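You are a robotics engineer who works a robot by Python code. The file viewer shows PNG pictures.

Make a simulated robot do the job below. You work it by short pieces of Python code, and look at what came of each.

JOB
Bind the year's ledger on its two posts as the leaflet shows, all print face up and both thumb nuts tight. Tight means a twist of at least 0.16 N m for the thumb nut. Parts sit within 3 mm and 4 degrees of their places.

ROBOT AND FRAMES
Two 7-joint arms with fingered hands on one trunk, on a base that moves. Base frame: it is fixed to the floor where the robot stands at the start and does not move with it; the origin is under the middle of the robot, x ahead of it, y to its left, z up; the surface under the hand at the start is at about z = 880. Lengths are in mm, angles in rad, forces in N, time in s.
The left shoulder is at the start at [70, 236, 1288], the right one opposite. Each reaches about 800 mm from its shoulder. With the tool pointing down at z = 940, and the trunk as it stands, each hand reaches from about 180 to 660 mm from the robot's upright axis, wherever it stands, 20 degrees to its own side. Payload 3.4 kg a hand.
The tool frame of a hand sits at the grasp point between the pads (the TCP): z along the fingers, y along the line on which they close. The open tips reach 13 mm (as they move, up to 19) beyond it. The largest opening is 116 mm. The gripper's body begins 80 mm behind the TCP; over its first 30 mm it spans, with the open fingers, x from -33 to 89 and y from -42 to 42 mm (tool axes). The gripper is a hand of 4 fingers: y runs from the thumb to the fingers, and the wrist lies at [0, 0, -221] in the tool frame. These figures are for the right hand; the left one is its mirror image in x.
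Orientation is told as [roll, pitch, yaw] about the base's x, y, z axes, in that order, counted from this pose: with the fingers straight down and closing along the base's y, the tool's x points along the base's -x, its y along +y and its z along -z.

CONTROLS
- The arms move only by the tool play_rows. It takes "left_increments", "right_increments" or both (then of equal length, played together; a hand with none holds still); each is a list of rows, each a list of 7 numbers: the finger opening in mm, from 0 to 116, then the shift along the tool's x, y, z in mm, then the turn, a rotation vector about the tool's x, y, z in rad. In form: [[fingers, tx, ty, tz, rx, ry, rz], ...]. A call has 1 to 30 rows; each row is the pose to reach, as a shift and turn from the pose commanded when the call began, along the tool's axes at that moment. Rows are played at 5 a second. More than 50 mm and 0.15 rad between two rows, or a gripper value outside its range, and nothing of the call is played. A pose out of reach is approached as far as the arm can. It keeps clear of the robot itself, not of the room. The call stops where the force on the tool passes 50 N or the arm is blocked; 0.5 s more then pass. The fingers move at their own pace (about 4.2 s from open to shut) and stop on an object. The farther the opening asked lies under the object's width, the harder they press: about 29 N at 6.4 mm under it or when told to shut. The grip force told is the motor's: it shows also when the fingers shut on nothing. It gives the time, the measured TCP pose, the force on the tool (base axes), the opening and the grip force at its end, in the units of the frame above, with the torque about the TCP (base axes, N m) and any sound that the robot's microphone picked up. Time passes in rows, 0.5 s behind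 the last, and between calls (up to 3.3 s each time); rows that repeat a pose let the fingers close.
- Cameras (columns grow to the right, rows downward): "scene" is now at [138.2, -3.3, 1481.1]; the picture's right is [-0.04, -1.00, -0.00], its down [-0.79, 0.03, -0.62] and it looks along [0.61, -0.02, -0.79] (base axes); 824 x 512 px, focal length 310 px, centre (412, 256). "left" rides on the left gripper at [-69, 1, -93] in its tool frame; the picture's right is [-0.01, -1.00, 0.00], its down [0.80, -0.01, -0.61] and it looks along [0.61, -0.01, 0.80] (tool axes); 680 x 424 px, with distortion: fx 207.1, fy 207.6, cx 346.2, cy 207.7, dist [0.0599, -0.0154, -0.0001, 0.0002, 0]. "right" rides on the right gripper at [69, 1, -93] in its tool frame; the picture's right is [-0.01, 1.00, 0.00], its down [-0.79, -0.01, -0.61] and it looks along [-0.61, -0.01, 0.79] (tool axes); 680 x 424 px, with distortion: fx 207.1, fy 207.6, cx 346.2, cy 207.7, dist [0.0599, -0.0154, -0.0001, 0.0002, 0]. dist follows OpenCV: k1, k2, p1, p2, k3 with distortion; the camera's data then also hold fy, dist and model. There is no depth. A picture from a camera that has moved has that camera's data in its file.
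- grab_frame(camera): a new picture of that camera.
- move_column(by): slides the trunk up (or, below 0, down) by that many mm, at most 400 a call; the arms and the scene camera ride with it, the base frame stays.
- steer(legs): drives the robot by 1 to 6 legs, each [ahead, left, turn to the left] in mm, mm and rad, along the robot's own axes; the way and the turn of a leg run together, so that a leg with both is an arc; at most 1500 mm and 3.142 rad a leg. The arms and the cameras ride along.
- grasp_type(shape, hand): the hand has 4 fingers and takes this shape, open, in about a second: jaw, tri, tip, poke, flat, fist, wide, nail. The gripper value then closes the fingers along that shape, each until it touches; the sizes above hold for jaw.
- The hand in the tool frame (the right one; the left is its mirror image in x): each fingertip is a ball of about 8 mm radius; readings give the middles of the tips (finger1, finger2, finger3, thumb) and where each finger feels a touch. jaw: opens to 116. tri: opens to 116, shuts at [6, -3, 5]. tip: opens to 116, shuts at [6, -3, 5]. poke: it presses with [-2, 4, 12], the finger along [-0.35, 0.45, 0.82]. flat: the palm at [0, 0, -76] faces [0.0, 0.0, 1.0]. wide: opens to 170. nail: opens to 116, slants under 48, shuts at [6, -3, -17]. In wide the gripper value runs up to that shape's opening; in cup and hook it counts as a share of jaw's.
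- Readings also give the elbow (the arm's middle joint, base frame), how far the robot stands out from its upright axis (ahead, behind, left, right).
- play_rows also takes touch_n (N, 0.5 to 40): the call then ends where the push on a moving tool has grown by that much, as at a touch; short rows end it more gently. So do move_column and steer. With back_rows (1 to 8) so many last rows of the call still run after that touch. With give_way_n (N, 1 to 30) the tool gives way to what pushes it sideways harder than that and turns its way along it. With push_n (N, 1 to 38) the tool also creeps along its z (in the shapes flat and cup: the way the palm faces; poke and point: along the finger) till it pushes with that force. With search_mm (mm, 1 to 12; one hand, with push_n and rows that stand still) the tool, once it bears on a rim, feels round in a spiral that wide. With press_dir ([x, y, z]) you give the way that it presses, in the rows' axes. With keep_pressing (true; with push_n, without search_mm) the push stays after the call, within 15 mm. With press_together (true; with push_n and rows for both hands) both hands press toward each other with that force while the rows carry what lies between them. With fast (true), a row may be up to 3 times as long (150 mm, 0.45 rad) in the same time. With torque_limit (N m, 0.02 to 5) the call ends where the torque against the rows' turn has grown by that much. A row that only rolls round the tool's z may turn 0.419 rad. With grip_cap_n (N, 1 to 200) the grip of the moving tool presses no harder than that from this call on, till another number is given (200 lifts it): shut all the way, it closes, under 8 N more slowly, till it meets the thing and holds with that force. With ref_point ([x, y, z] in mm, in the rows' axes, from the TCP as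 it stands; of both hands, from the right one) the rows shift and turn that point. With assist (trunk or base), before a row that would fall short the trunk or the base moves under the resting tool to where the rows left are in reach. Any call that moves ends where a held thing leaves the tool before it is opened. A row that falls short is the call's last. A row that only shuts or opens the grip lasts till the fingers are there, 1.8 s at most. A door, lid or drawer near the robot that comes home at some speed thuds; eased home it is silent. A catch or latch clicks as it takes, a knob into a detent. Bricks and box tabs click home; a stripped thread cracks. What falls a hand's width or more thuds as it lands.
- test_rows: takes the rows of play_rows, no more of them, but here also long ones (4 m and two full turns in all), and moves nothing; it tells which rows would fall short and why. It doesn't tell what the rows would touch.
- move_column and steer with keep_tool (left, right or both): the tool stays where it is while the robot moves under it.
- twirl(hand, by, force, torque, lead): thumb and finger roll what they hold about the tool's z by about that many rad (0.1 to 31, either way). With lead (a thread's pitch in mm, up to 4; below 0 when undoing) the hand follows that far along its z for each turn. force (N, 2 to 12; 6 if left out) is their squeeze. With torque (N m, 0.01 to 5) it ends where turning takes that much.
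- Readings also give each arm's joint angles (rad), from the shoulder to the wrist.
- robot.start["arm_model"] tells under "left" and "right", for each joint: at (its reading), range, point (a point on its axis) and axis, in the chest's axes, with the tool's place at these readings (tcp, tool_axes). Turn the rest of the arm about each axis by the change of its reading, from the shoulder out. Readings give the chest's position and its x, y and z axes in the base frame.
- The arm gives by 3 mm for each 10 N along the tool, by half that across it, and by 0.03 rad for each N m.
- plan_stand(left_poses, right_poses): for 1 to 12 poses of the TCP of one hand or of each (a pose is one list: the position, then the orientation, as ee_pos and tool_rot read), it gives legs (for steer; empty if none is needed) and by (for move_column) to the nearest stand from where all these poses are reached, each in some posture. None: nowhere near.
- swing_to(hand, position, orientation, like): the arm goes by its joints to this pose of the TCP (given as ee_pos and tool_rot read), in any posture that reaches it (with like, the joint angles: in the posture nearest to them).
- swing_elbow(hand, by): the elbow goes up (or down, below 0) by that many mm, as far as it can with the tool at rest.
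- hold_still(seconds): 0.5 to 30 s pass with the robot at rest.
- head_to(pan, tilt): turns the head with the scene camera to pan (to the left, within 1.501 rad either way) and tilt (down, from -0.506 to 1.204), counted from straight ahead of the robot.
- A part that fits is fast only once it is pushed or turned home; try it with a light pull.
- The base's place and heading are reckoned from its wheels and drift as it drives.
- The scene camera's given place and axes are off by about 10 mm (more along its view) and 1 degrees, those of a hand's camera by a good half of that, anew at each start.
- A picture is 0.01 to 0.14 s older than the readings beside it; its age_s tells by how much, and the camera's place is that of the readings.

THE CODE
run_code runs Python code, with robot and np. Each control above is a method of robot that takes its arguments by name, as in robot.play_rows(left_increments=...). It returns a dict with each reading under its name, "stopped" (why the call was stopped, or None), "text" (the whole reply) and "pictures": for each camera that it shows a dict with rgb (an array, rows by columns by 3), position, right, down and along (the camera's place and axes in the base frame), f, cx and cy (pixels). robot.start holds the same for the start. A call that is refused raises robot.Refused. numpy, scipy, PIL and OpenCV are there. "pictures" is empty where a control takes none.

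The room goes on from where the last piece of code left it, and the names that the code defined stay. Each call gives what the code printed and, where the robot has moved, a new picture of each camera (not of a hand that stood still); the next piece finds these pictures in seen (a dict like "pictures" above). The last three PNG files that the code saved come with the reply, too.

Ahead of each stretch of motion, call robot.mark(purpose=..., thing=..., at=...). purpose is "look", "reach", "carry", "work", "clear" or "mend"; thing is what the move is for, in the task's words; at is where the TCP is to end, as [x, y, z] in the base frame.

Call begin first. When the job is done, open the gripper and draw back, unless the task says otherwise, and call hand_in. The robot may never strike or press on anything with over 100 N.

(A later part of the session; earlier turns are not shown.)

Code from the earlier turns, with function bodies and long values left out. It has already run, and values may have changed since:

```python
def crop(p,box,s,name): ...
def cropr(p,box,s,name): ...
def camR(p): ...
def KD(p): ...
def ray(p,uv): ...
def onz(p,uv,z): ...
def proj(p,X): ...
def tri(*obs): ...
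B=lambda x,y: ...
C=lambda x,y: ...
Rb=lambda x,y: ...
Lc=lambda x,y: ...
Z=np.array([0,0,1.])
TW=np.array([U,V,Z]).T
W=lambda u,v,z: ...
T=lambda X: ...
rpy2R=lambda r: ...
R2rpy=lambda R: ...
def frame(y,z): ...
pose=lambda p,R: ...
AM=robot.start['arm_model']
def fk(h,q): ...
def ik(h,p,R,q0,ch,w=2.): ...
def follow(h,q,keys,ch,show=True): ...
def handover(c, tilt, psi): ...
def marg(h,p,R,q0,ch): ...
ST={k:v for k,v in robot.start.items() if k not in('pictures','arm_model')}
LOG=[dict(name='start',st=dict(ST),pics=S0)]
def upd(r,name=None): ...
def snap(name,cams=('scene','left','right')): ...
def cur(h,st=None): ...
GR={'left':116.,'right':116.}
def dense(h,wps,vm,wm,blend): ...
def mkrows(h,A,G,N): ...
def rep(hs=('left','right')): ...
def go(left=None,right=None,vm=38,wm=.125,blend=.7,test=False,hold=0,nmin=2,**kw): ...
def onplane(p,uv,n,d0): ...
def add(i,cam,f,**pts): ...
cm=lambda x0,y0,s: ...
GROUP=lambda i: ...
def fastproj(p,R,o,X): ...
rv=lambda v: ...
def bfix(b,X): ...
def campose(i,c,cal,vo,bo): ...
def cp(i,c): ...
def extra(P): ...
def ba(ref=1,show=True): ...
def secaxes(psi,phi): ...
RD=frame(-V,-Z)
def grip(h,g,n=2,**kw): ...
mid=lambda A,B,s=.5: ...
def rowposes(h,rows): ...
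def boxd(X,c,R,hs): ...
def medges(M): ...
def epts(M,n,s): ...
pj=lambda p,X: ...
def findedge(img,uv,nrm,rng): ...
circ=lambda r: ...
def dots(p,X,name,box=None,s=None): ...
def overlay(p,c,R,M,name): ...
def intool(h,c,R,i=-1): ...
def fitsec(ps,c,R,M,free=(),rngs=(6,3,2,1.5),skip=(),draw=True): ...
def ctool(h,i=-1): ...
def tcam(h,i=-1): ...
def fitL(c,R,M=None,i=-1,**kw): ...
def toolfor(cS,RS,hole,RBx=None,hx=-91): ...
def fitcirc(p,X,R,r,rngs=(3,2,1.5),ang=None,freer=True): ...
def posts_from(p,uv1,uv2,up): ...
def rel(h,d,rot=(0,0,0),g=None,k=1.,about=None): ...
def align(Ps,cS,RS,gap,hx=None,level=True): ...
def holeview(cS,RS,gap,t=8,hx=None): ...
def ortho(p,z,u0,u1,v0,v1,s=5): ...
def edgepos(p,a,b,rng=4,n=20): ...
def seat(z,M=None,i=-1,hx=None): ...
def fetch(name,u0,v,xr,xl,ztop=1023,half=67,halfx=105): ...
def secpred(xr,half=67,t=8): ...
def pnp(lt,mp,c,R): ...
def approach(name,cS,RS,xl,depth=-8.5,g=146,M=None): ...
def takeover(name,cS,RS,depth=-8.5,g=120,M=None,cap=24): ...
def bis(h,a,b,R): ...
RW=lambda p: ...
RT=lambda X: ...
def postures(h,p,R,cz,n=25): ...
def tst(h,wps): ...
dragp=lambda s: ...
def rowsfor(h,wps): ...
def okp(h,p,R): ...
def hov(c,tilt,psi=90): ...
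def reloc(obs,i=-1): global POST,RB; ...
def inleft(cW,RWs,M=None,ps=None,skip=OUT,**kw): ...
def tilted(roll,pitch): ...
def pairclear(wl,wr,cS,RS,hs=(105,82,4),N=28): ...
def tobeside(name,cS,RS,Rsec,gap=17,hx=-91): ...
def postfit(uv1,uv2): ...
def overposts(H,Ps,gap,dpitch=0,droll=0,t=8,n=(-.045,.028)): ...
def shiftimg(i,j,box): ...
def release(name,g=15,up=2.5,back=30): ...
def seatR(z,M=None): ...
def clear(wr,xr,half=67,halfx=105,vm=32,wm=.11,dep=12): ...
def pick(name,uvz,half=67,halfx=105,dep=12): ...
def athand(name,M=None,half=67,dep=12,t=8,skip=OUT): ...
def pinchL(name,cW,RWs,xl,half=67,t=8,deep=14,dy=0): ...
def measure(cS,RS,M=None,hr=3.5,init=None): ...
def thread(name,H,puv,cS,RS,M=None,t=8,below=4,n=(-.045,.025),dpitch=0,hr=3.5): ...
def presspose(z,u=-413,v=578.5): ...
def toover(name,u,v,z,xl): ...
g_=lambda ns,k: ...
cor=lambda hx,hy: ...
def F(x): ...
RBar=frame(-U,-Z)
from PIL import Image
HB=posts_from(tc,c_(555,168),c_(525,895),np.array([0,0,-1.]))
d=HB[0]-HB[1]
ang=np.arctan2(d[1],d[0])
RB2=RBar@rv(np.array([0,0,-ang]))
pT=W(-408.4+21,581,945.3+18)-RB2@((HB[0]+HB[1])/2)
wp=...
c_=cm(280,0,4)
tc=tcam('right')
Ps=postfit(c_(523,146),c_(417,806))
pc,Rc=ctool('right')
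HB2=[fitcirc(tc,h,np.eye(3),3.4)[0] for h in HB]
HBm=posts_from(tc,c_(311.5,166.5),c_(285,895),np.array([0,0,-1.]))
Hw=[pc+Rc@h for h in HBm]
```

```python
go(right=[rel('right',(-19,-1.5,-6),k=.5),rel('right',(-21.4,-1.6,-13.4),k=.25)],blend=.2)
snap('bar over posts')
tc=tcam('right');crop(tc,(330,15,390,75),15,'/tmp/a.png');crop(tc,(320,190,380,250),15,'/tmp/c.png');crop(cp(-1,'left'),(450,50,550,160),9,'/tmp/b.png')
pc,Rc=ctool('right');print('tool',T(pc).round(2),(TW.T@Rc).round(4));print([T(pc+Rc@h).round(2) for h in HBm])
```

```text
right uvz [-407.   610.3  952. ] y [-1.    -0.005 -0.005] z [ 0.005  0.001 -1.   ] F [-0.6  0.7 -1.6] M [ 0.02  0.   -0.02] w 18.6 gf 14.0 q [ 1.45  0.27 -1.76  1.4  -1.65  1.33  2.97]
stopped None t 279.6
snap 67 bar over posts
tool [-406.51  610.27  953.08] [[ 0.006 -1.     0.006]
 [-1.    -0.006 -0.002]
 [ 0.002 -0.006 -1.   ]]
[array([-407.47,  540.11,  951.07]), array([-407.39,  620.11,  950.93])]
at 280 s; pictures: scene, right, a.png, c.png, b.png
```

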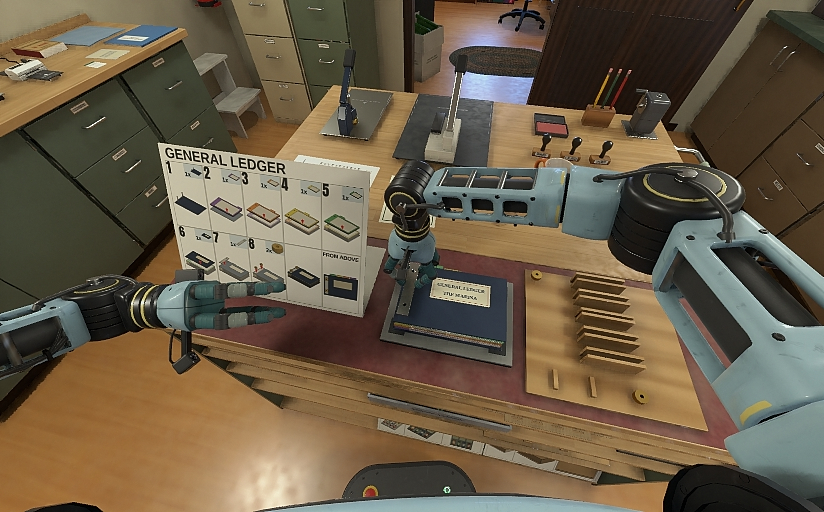

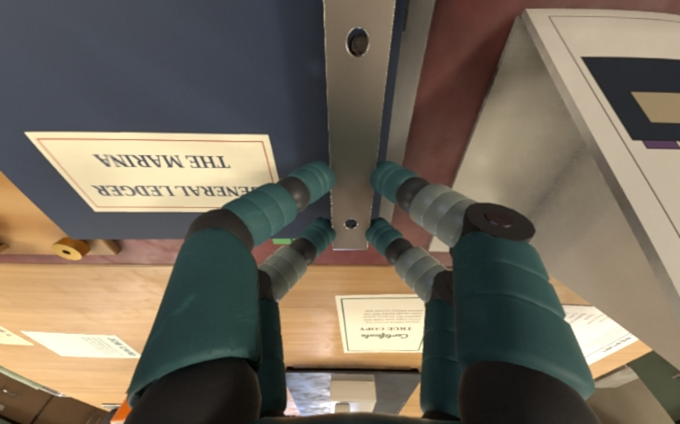

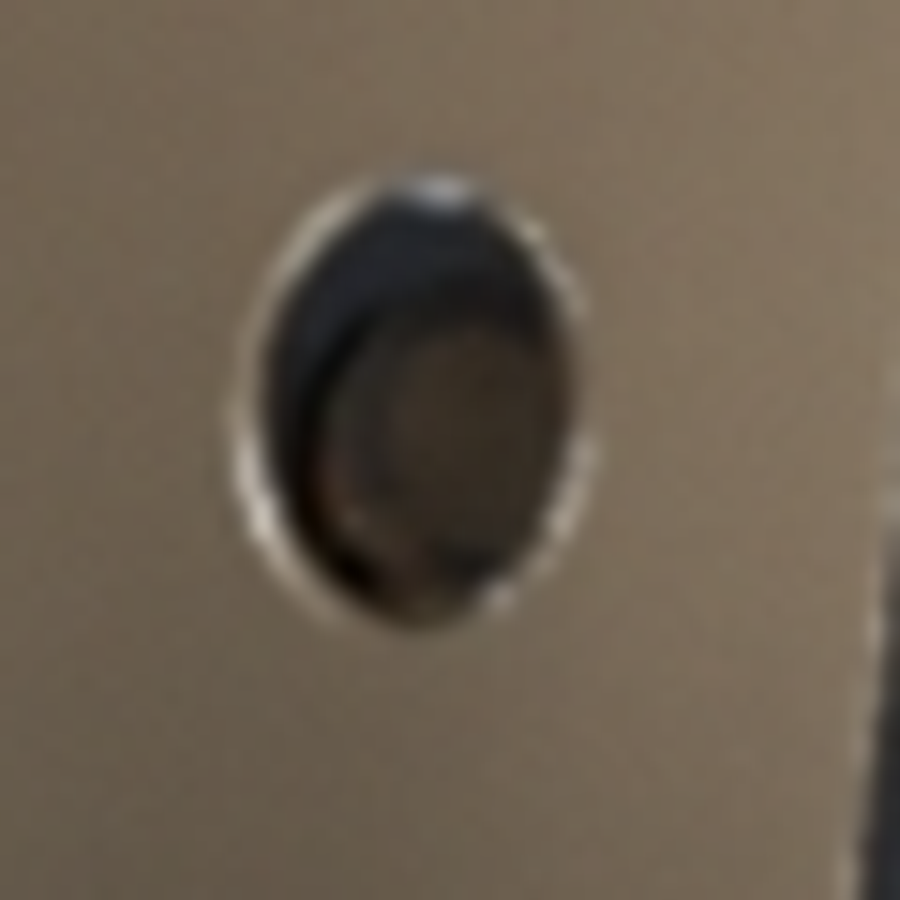

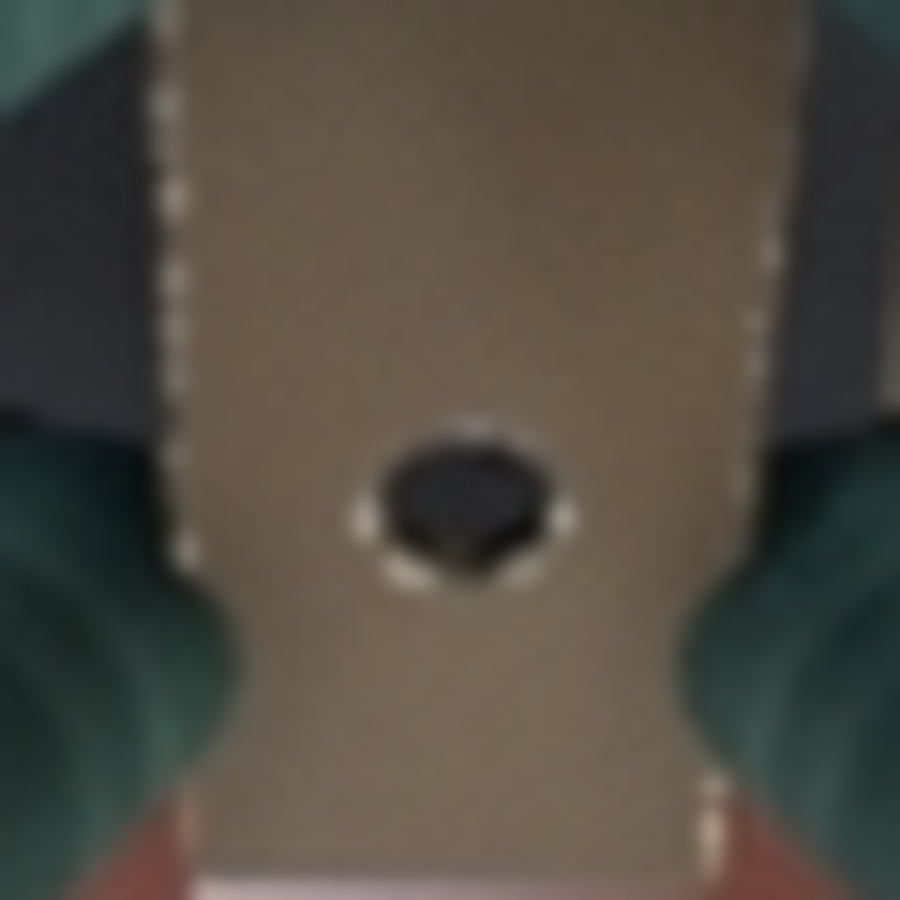

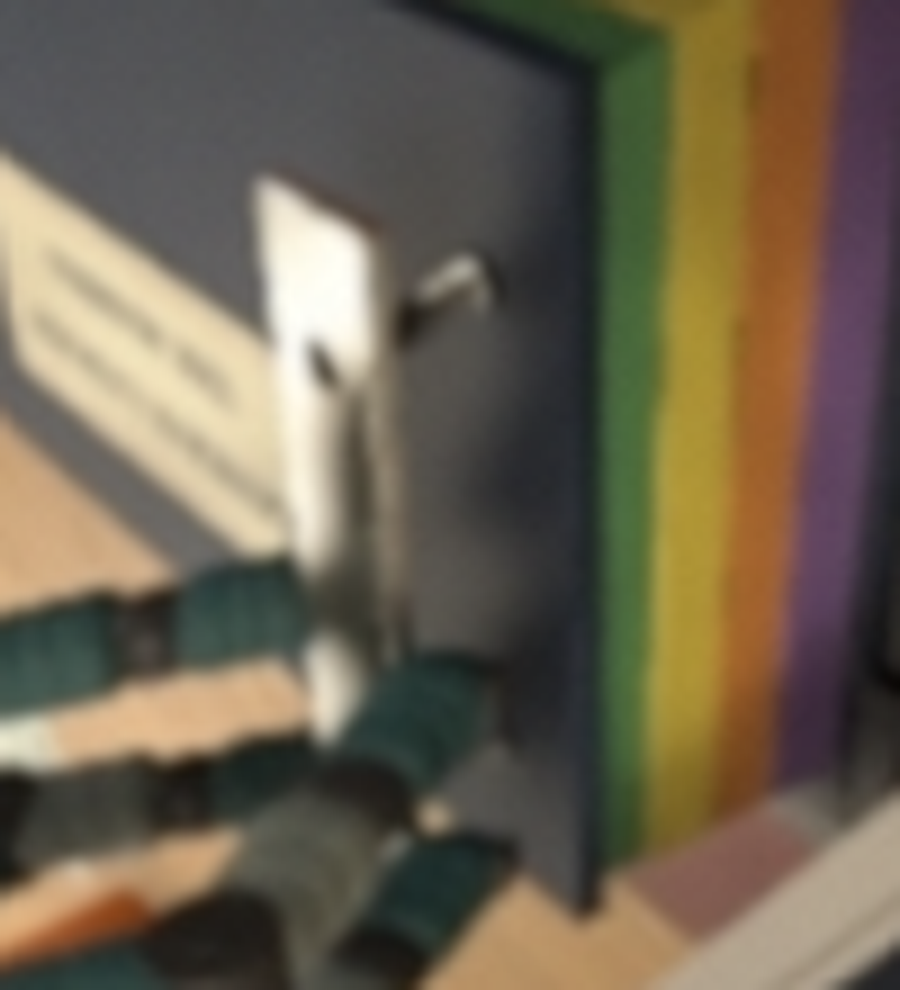

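```python
rr=cp(-1,'right');c_=cm(330,15,15)
d=T(onz(rr,c_(470,440),945.3)-onz(rr,c_(418,402),951.0));print(d)
go(right=[rel('right',(d[0],d[1],-1.0),k=.05),rel('right',(d[0],d[1],-10.5),k=.07)],blend=0,touch_n=4)
snap('bar lowered')
tc=tcam('right');crop(tc,(330,15,390,75),12,'/tmp/a.png');crop(tc,(320,190,380,250),12,'/tmp/c.png');crop(cp(-1,'left'),(450,50,550,160),9,'/tmp/b.png')
pc,Rc=ctool('right');print('tool',T(pc).round(2))
```

```text
[-1.462  0.599 -5.7  ]
right uvz [-409.3  612.1  945.6] y [-1.    -0.005 -0.005] z [ 0.005  0.001 -1.   ] F [ 0.5  0.  -0.2] M [-0.    0.02  0.01] w 18.6 gf 13.8 q [ 1.44  0.26 -1.77  1.38 -1.66  1.32  2.96]
stopped stopped in row 8 (right hand): the force on the tool changed by as much as was asked; the commanded pose now lies on the row's line, as far along as the tool got t 281.8
snap 68 bar lowered
tool [-409.94  610.16  945.38]
at 282 s; pictures: scene, right, a.png, c.png, b.png
```

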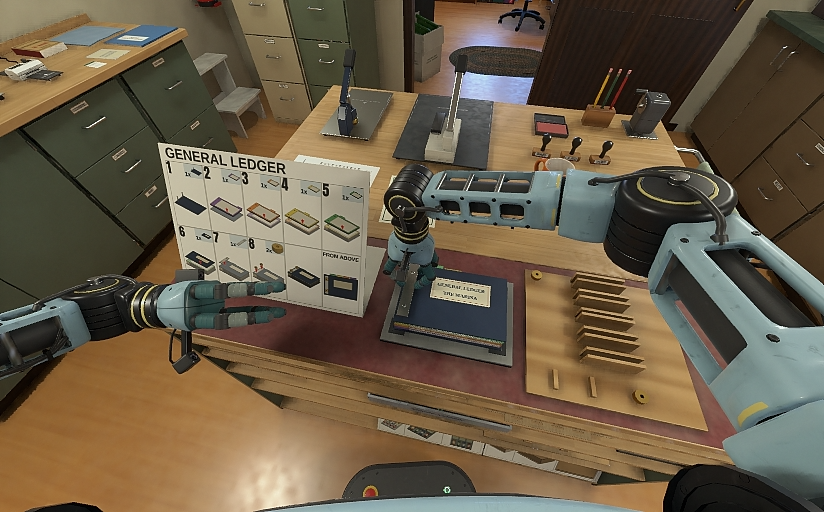

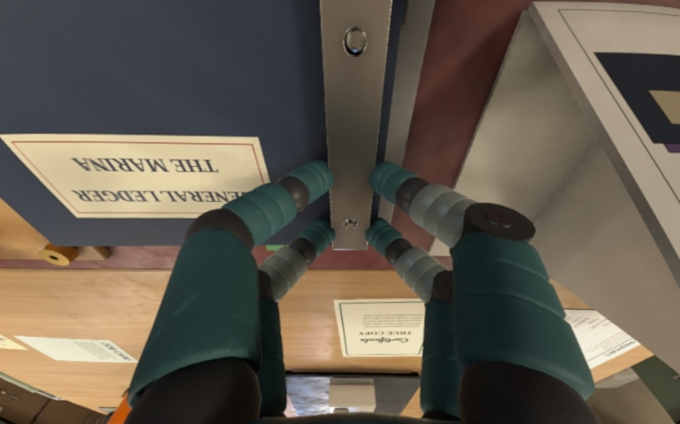

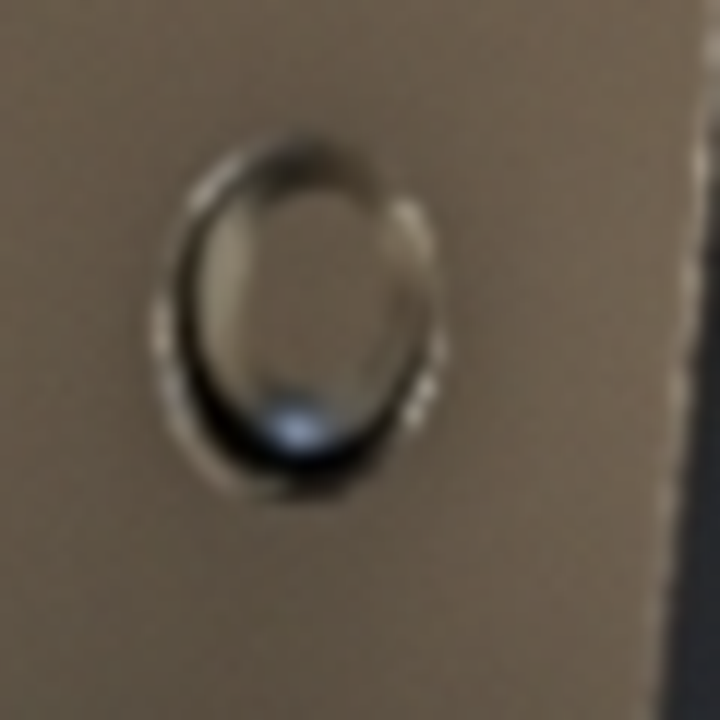

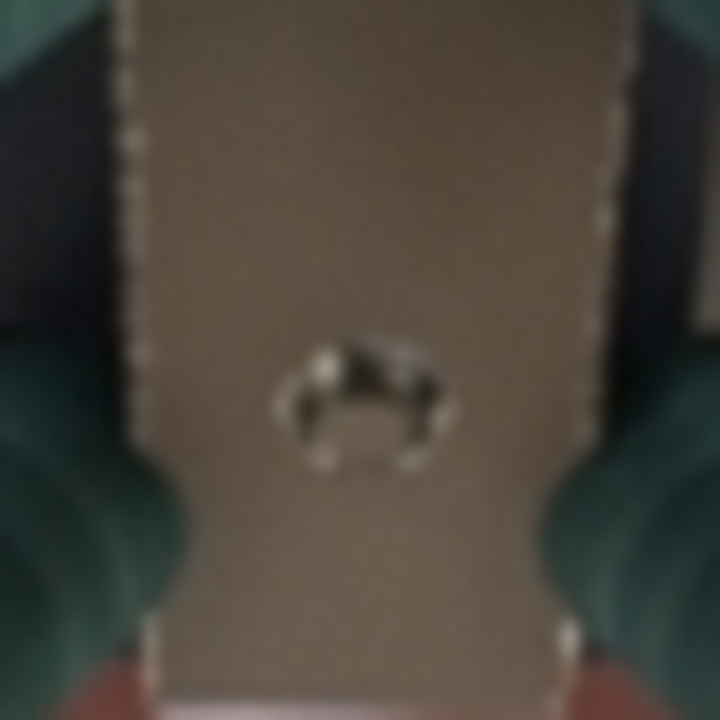

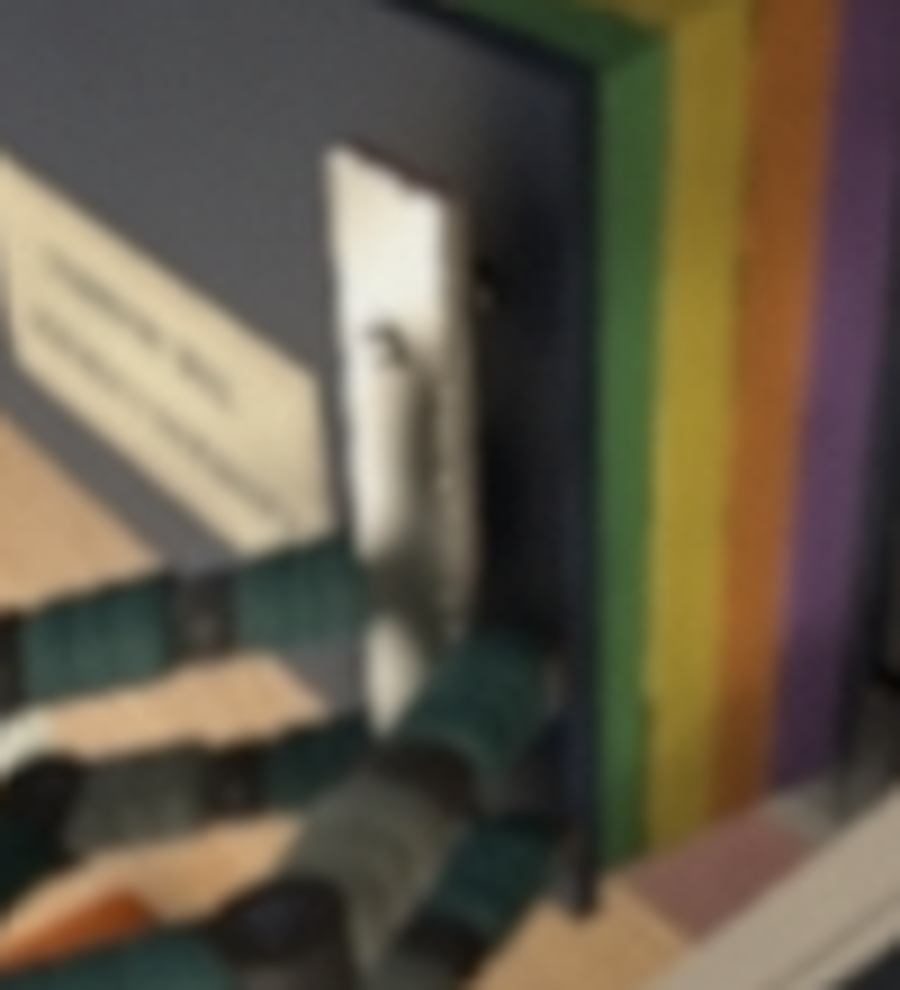

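```python
robot.mark(purpose='clear',thing='clamp bar',at=[float(x) for x in W(-409,611,980)])
r=upd(robot.play_rows(right_increments=[[12,0,-.3,.8,0,0,0],[12,0,-.5,1.3,0,0,0],[30,0,-.5,1.3,0,0,0],[30,0,-.5,1.3,0,0,0],[32,0,-.5,-3,0,0,0],[36,0,-.5,-14,0,0,0],[40,0,-4,-28,0,0,0],[40,0,-9,-36,0,0,0]]));GR['right']=40;rep(['right'])
print(r['text'][-400:])
snap('bar released')
crop(cp(-1,'left'),(420,20,580,180),6,'/tmp/b.png');crop(cp(-1,'right'),(280,0,480,250),4,'/tmp/a.png')
```

```text
right uvz [-401.7  613.9  979.5] y [-1.    -0.005 -0.005] z [ 0.005  0.001 -1.   ] F [-0.2 -0.1  0.9] M [ 0.01  0.01 -0.02] w 41.1 gf 0.1 q [ 1.49  0.31 -1.74  1.45 -1.62  1.38  2.97]
stopped None t 284.6
, 1.379, 2.972]
right_elbow: [542.1, -24.8, 1265.3]
right joints allow a turn about the tool's z of: [0.0, -5.934]
trunk travel left (down, up): [-795.0, 145.0]
robot x, y, heading: [202.9, 267.8, 0.011]
stands out: [535.0, 263.0, 569.0, 358.0]
chest position: [208.7, 266.5, 1288.1]
chest axes: [[1.0, 0.0062, -0.0025], [-0.0062, 1.0, -0.0013], [0.0025, 0.0013, 1.0]]
head pan, tilt: [-0.037, 0.906]
snap 69 bar released
at 285 s; pictures: scene, right, b.png, a.png
```

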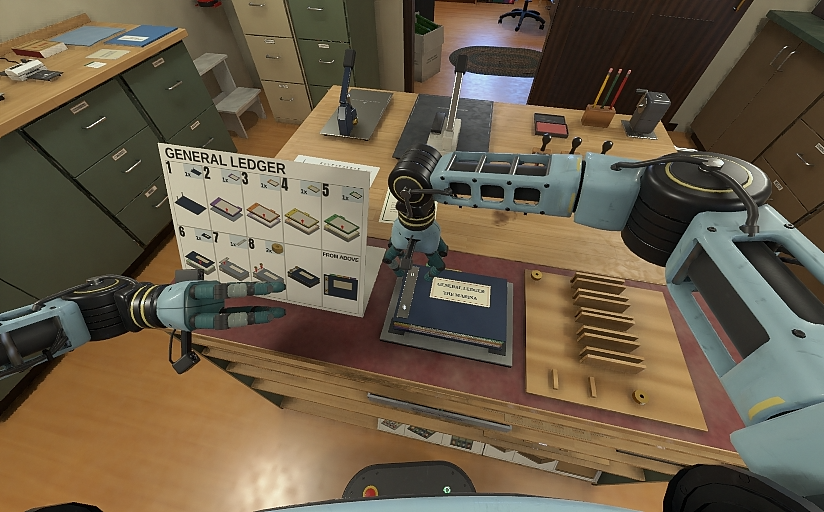

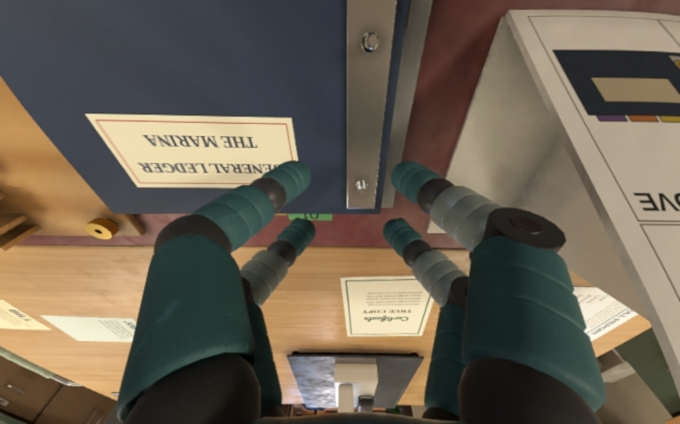

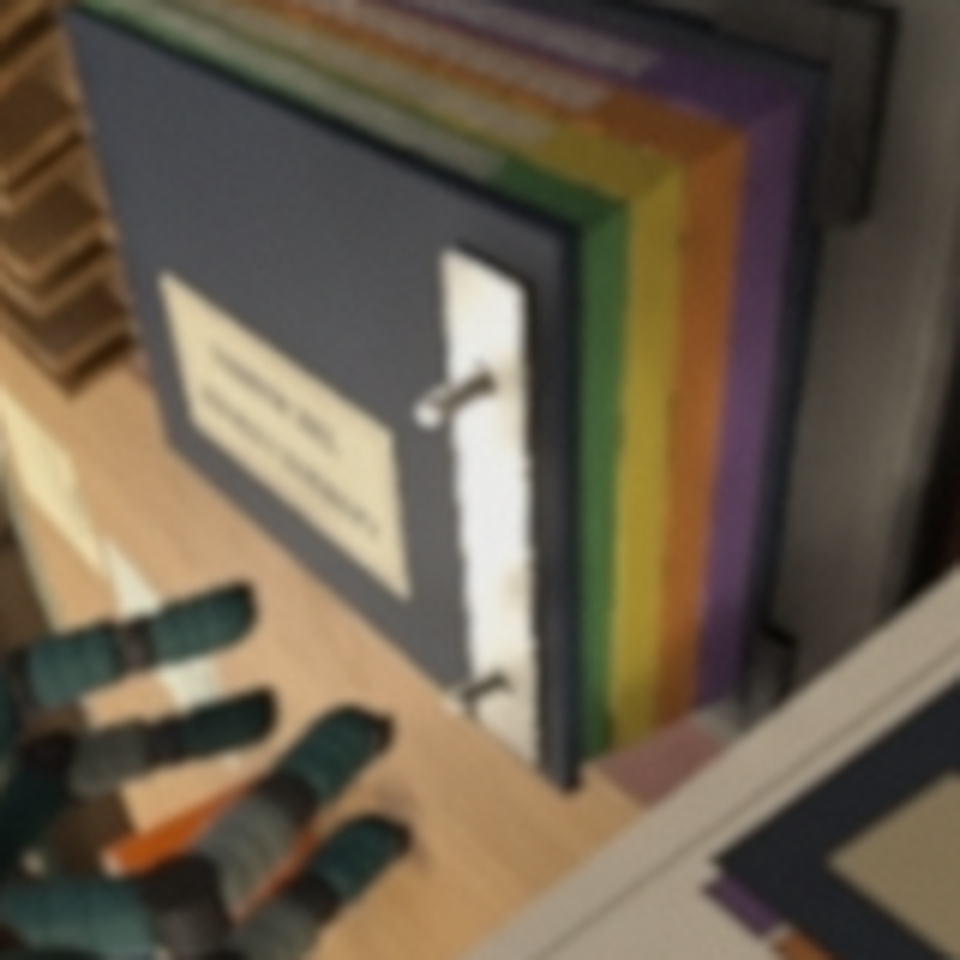

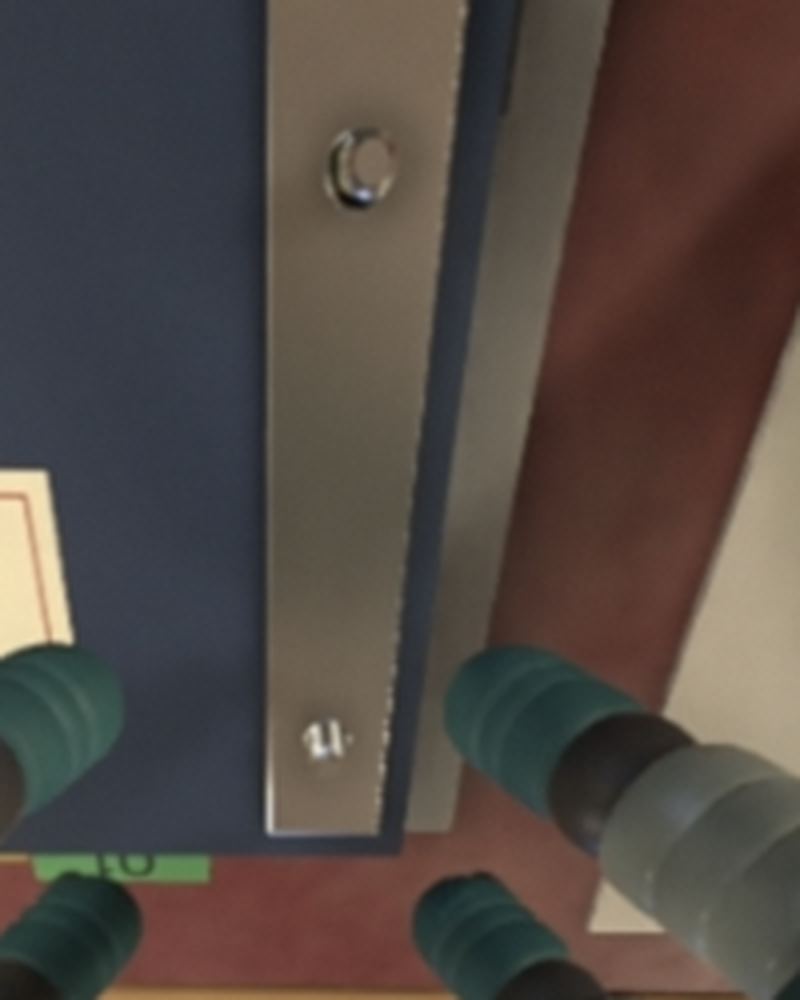

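```python
ims=[]
for i,box in[(64,(35,195,105,250)),(69,(70,200,140,255)),(68,(25,228,95,283))]:
    crop(LOG[i]['pics']['right'],box,7,'/tmp/t.png');ims.append(np.array(Image.open('/tmp/t.png')))
import os;os.remove('/tmp/t.png')
Image.fromarray(np.hstack(ims)).save('/tmp/a.png')
crop(LOG[69]['pics']['left'],(560,200,680,424),5,'/tmp/b.png')
crop(LOG[69]['pics']['scene'],(510,250,710,430),5,'/tmp/c.png')
for i,uv in[(64,(63.5,226.5)),(69,(97,231))]: print(T(onz(cp(i,'right'),uv,900.8)))
print(tri((cp(64,'right'),(63.5,226.5)),(cp(69,'right'),(97,231))))
```

```text
[-137.94   704.885  900.8  ]
[-136.491  702.952  900.8  ]
(array([714.797, -42.04 , 901.531]), [0.4, 0.4])
at 285 s; pictures: a.png, b.png, c.png
```

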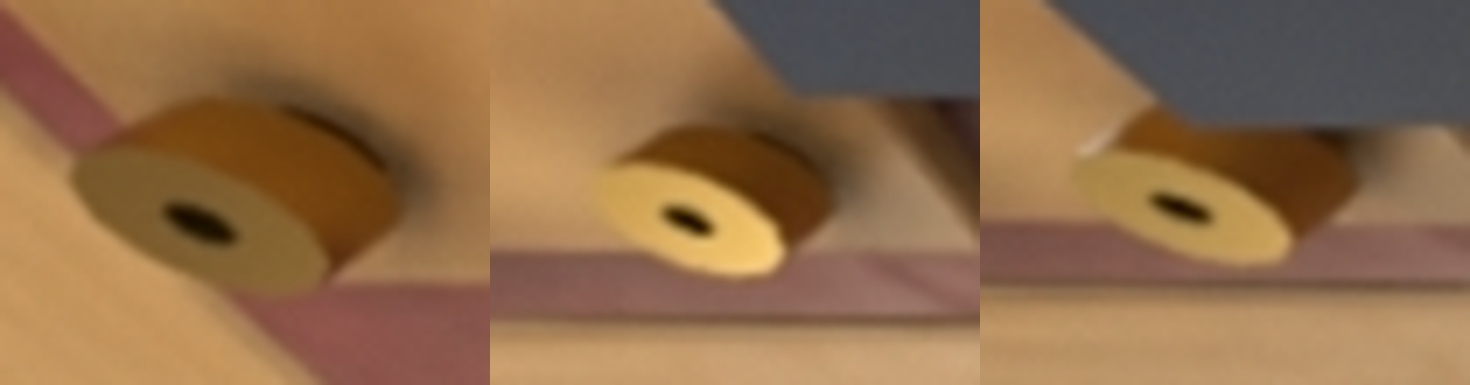

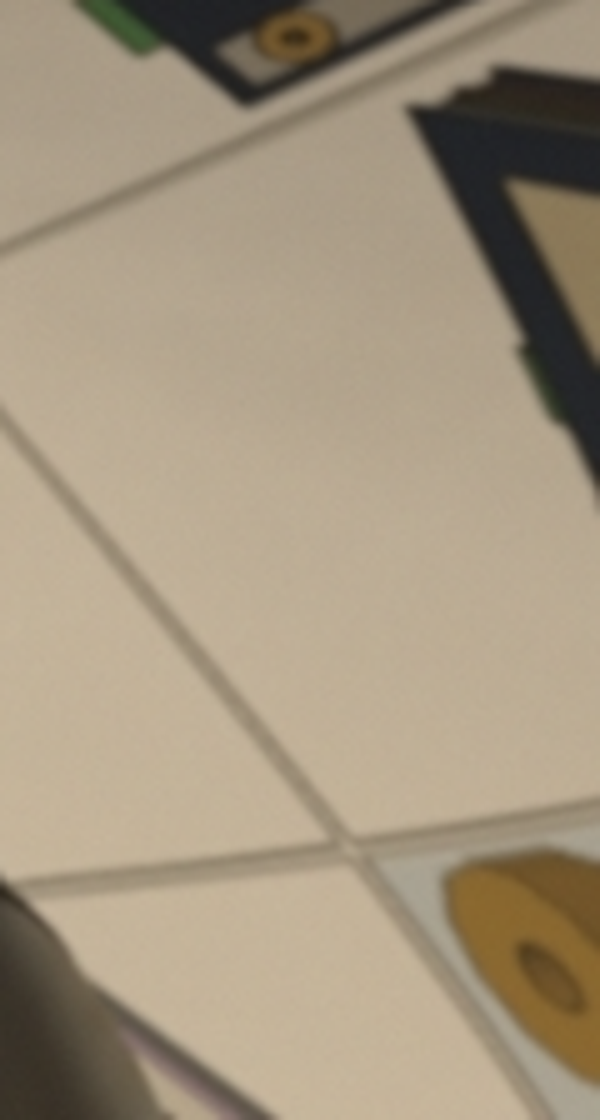

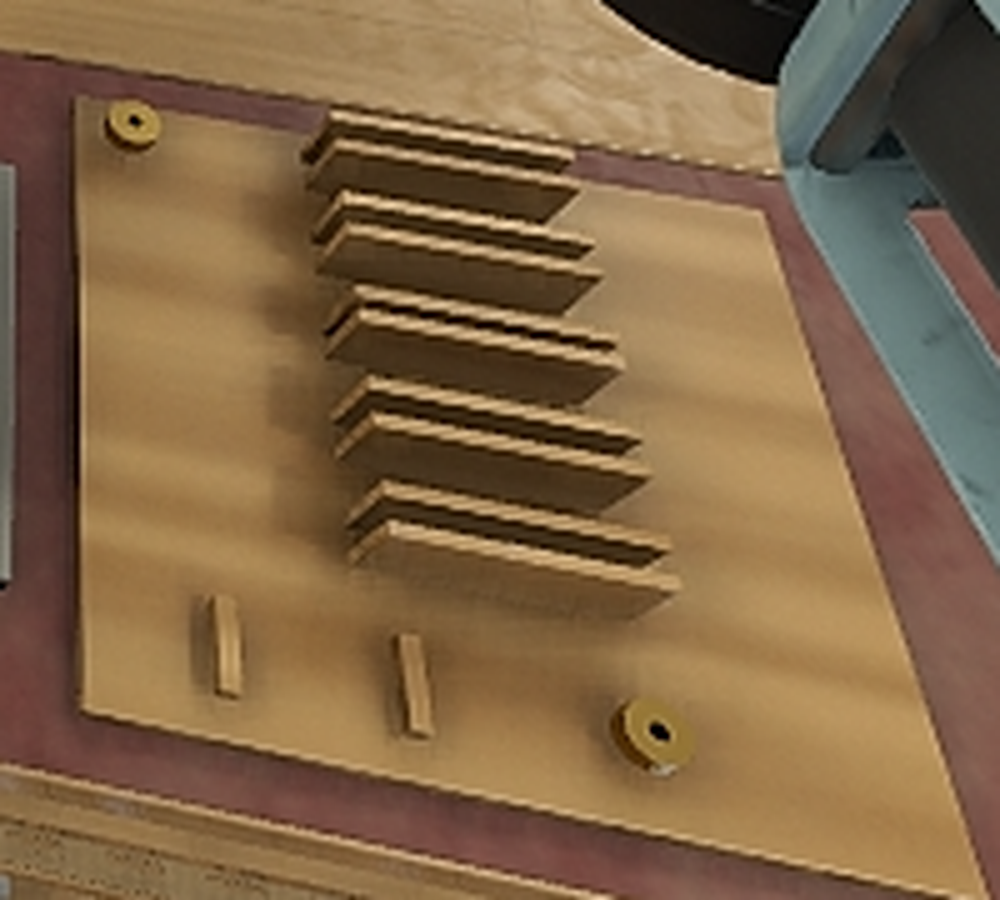

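```python
N2=W(-138,704.3,901)
pN=N2-3.5*Z-RD@np.array([6,-3,5.])
robot.mark(purpose='reach',thing='thumb nut',at=[float(x) for x in pN])
wp=[(W(-280,660,992),mid(RB2,RD,.5),80),(pN+65*Z,RD,80)]
go(right=wp,test=True);print(tst('right',[(pN+65*Z,RD,80),(pN,RD,36),(W(-414,618,990),RD,36),(W(-414,618,950),RD,36)]))
go(right=wp)
r=upd(robot.grasp_type(shape='tip',hand='right'));GR['right']=116;rep(['right']);print(ST['right_fingertips'])
snap('over nut2')
crop(cp(-1,'right'),(280,90,420,220),7,'/tmp/a.png')
```

```text
16 rows; every row is in reach
right fingertips at the last pose, as now bent (base frame): [[682.0, -48.0, 964.0], [691.0, -11.0, 964.0], [746.0, -25.0, 964.0], [736.0, -62.0, 964.0]]
every row is in reach
right uvz [-144.1  699.1  968.7] y [ 0.002 -1.     0.004] z [-0.004 -0.004 -1.   ] F [-0.3 -0.1  0.3] M [-0.    0.01  0.  ] w 78.8 gf 0.0 q [ 1.49  0.97 -1.77  1.56 -1.61  1.3   0.85]
stopped None t 289.0
right uvz [-144.2  699.1  968.8] y [ 0.002 -1.     0.004] z [-0.004 -0.004 -1.   ] F [ 0.5 -0.8 -0.2] M [ 0.03  0.05 -0.01] w 115.0 gf 0.0 q [ 1.49  0.97 -1.77  1.56 -1.61  1.3   0.85]
stopped None t 289.9
[[18.9, 65.8, 3.9], [-18.3, 65.5, 5.5], [-18.5, -66.4, 4.6], [19.2, -66.5, 4.1]]
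snap 70 over nut2
at 290 s; pictures: scene, right, a.png
```

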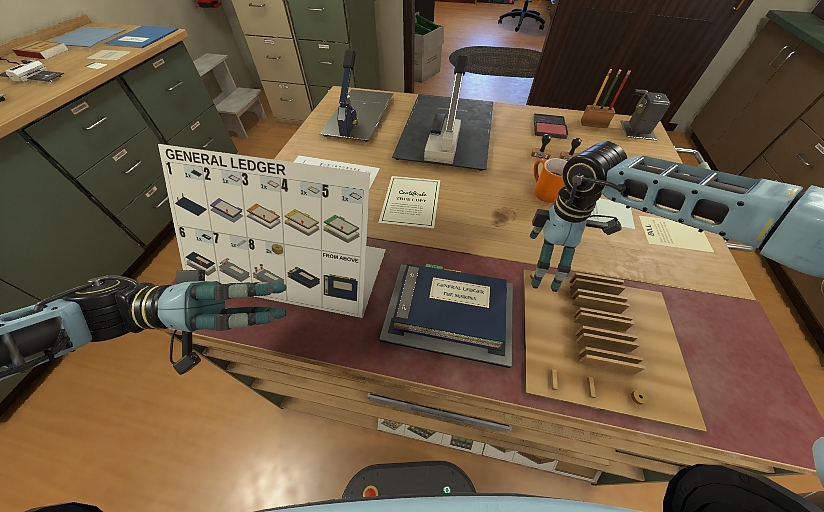

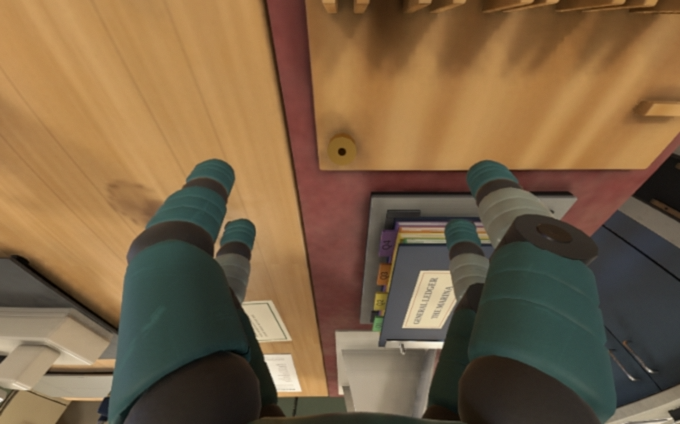

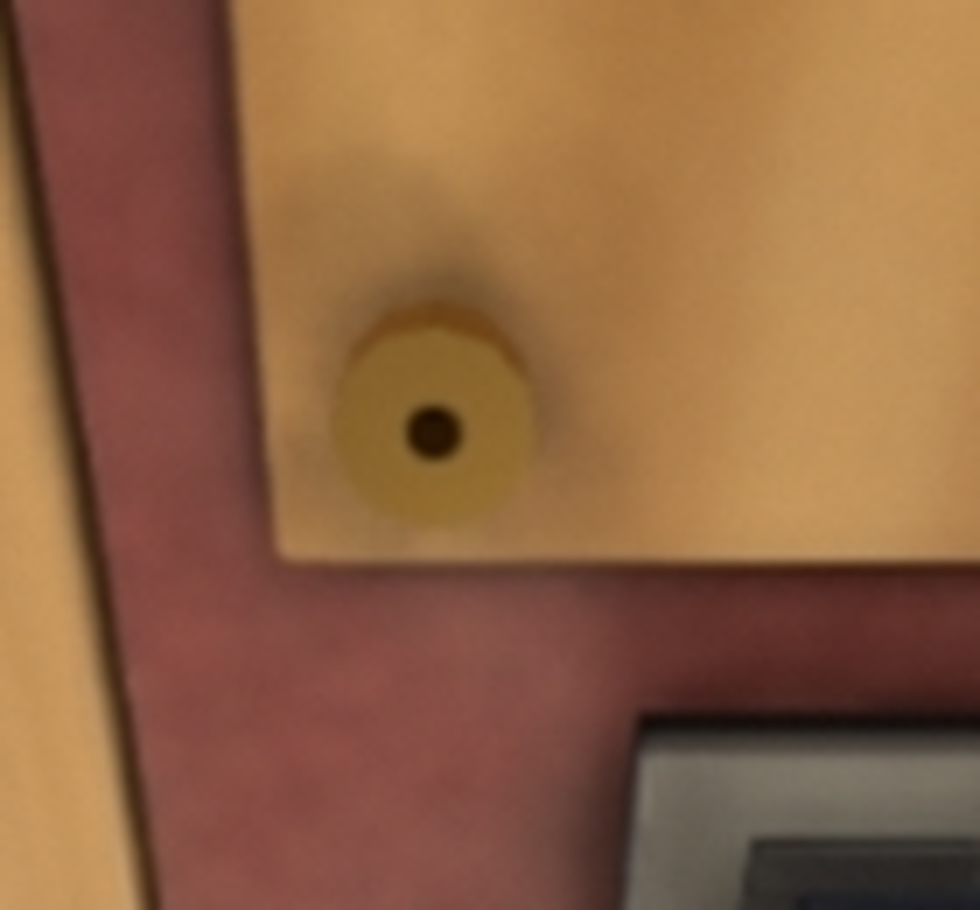

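```python
rr=cp(-1,'right');c_=cm(280,90,7)
X,e=tri((cp(64,'right'),(63.5,226.5)),(rr,c_(434,433)));print(T(X),e)
N2=onz(rr,c_(434,433),901.2);print(T(N2),[T(onz(rr,c_(*q),901.2)).round(1) for q in[(334,425),(536,425),(434,327),(434,529)]])
pc,Rc=ctool('right');d=T(N2-3.5*Z-Rc@np.array([6,-3,5.])-pc);print(d)
go(right=[rel('right',d+[0,0,20],rot=(.004,-.004,0),g=36,k=.15)])
print(ST['right_fingertips'])
snap('nut2 close')
crop(cp(-1,'right'),(230,110,470,290),4.5,'/tmp/a.png')
```

```text
[-137.584  705.24   900.48 ] [0.5, 0.5]
[-136.734  705.359  901.2  ] [array([-135.9,  716.3,  901.2]), array([-135.8,  694.2,  901.2]), array([-125.3,  705.3,  901.2]), array([-148.1,  705.4,  901.2])]
[  0.243   2.251 -64.817]
right uvz [-141.9  703.3  924.4] y [ 0.003 -1.    -0.004] z [ 0.001  0.004 -1.   ] F [ 0.3 -0.3  0. ] M [ 0.03 -0.    0.  ] w 35.9 gf 0.0 q [ 1.41  0.93 -1.79  1.49 -1.65  1.21  0.84]
stopped None t 292.5
[[19.1, 25.2, 5.1], [-18.4, 25.9, 5.1], [-19.7, -26.6, 4.5], [19.0, -25.3, 4.5]]
snap 71 nut2 close
at 293 s; pictures: scene, right, a.png
```

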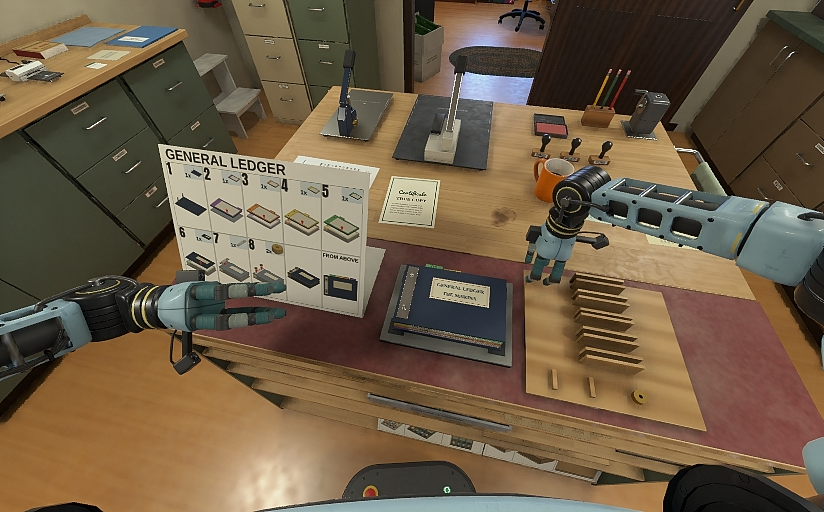

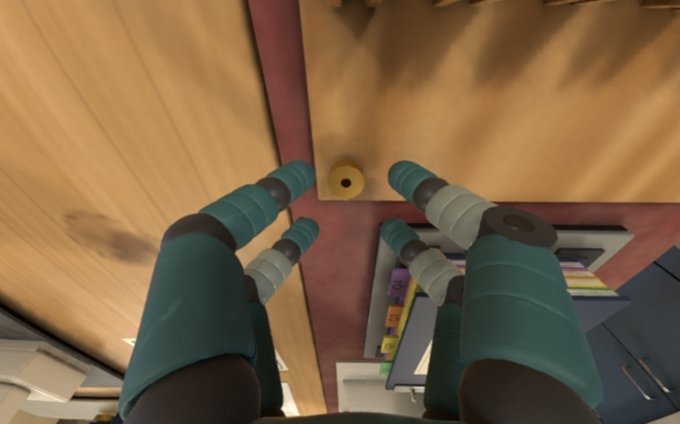

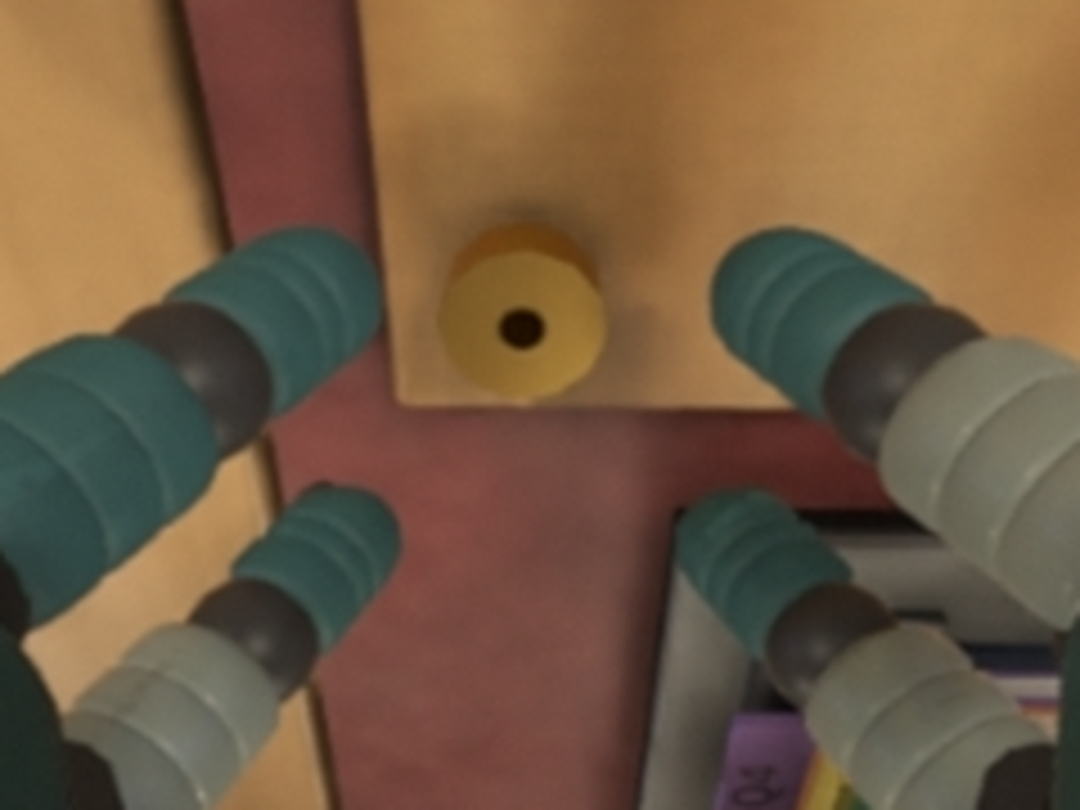

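```python
rr=cp(-1,'right');c_=cm(230,110,4.5)
X,e=tri((cp(64,'right'),(63.5,226.5)),(cp(69,'right'),(98.2,231.5)),(rr,c_(521,328)));print(T(X),e)
N2=onz(rr,c_(521,328),900.8);print(T(N2))
for r_ in (3.0,11.2):
    f=fitcirc(rr,N2,TW,r_,rngs=(1.5,1.2,1));print(T(f[0]),f[1:])
pc,Rc=ctool('right');print(T(pc),(TW.T@Rc).round(4),Rc.T@(N2-pc))
dots(rr,np.concatenate([N2+circ(11.1),N2-10*Z+circ(11.1)]),'/tmp/a.png',box=(315,150,380,210),s=14)
r64=cp(64,'right');Nx=onz(r64,(63.5,226.8),900.8)
dots(r64,np.concatenate([Nx+circ(11.1),Nx-10*Z+circ(11.1),Nx-13.3*Z+circ(7)]),'/tmp/b.png',box=(35,195,105,250),s=14)
print('board corner',T(tri((cp(64,'right'),(64,236)),(rr,c_(398,406)))[0]), T(tri((cp(70,'right'),cm(280,90,7)(279,561)),(rr,c_(398,406)))[0]))
```

```text
[-137.451  703.981  901.094] [0.2, 0.5, 0.3]
[-137.695  704.303  900.8  ]
[-137.909  704.149  900.8  ] (np.float64(3.10196789663278), 49)
[-137.899  704.165  900.8  ] (np.float64(11.390824028900186), 41)
[-141.978  701.788  924.609] [[ 1.     0.003  0.001]
 [ 0.003 -1.     0.004]
 [ 0.001 -0.004 -1.   ]] [ 4.256 -2.403 23.825]
board corner [-154.387  722.994  895.252] [-157.614  724.242  891.136]
at 293 s; pictures: a.png, b.png
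```

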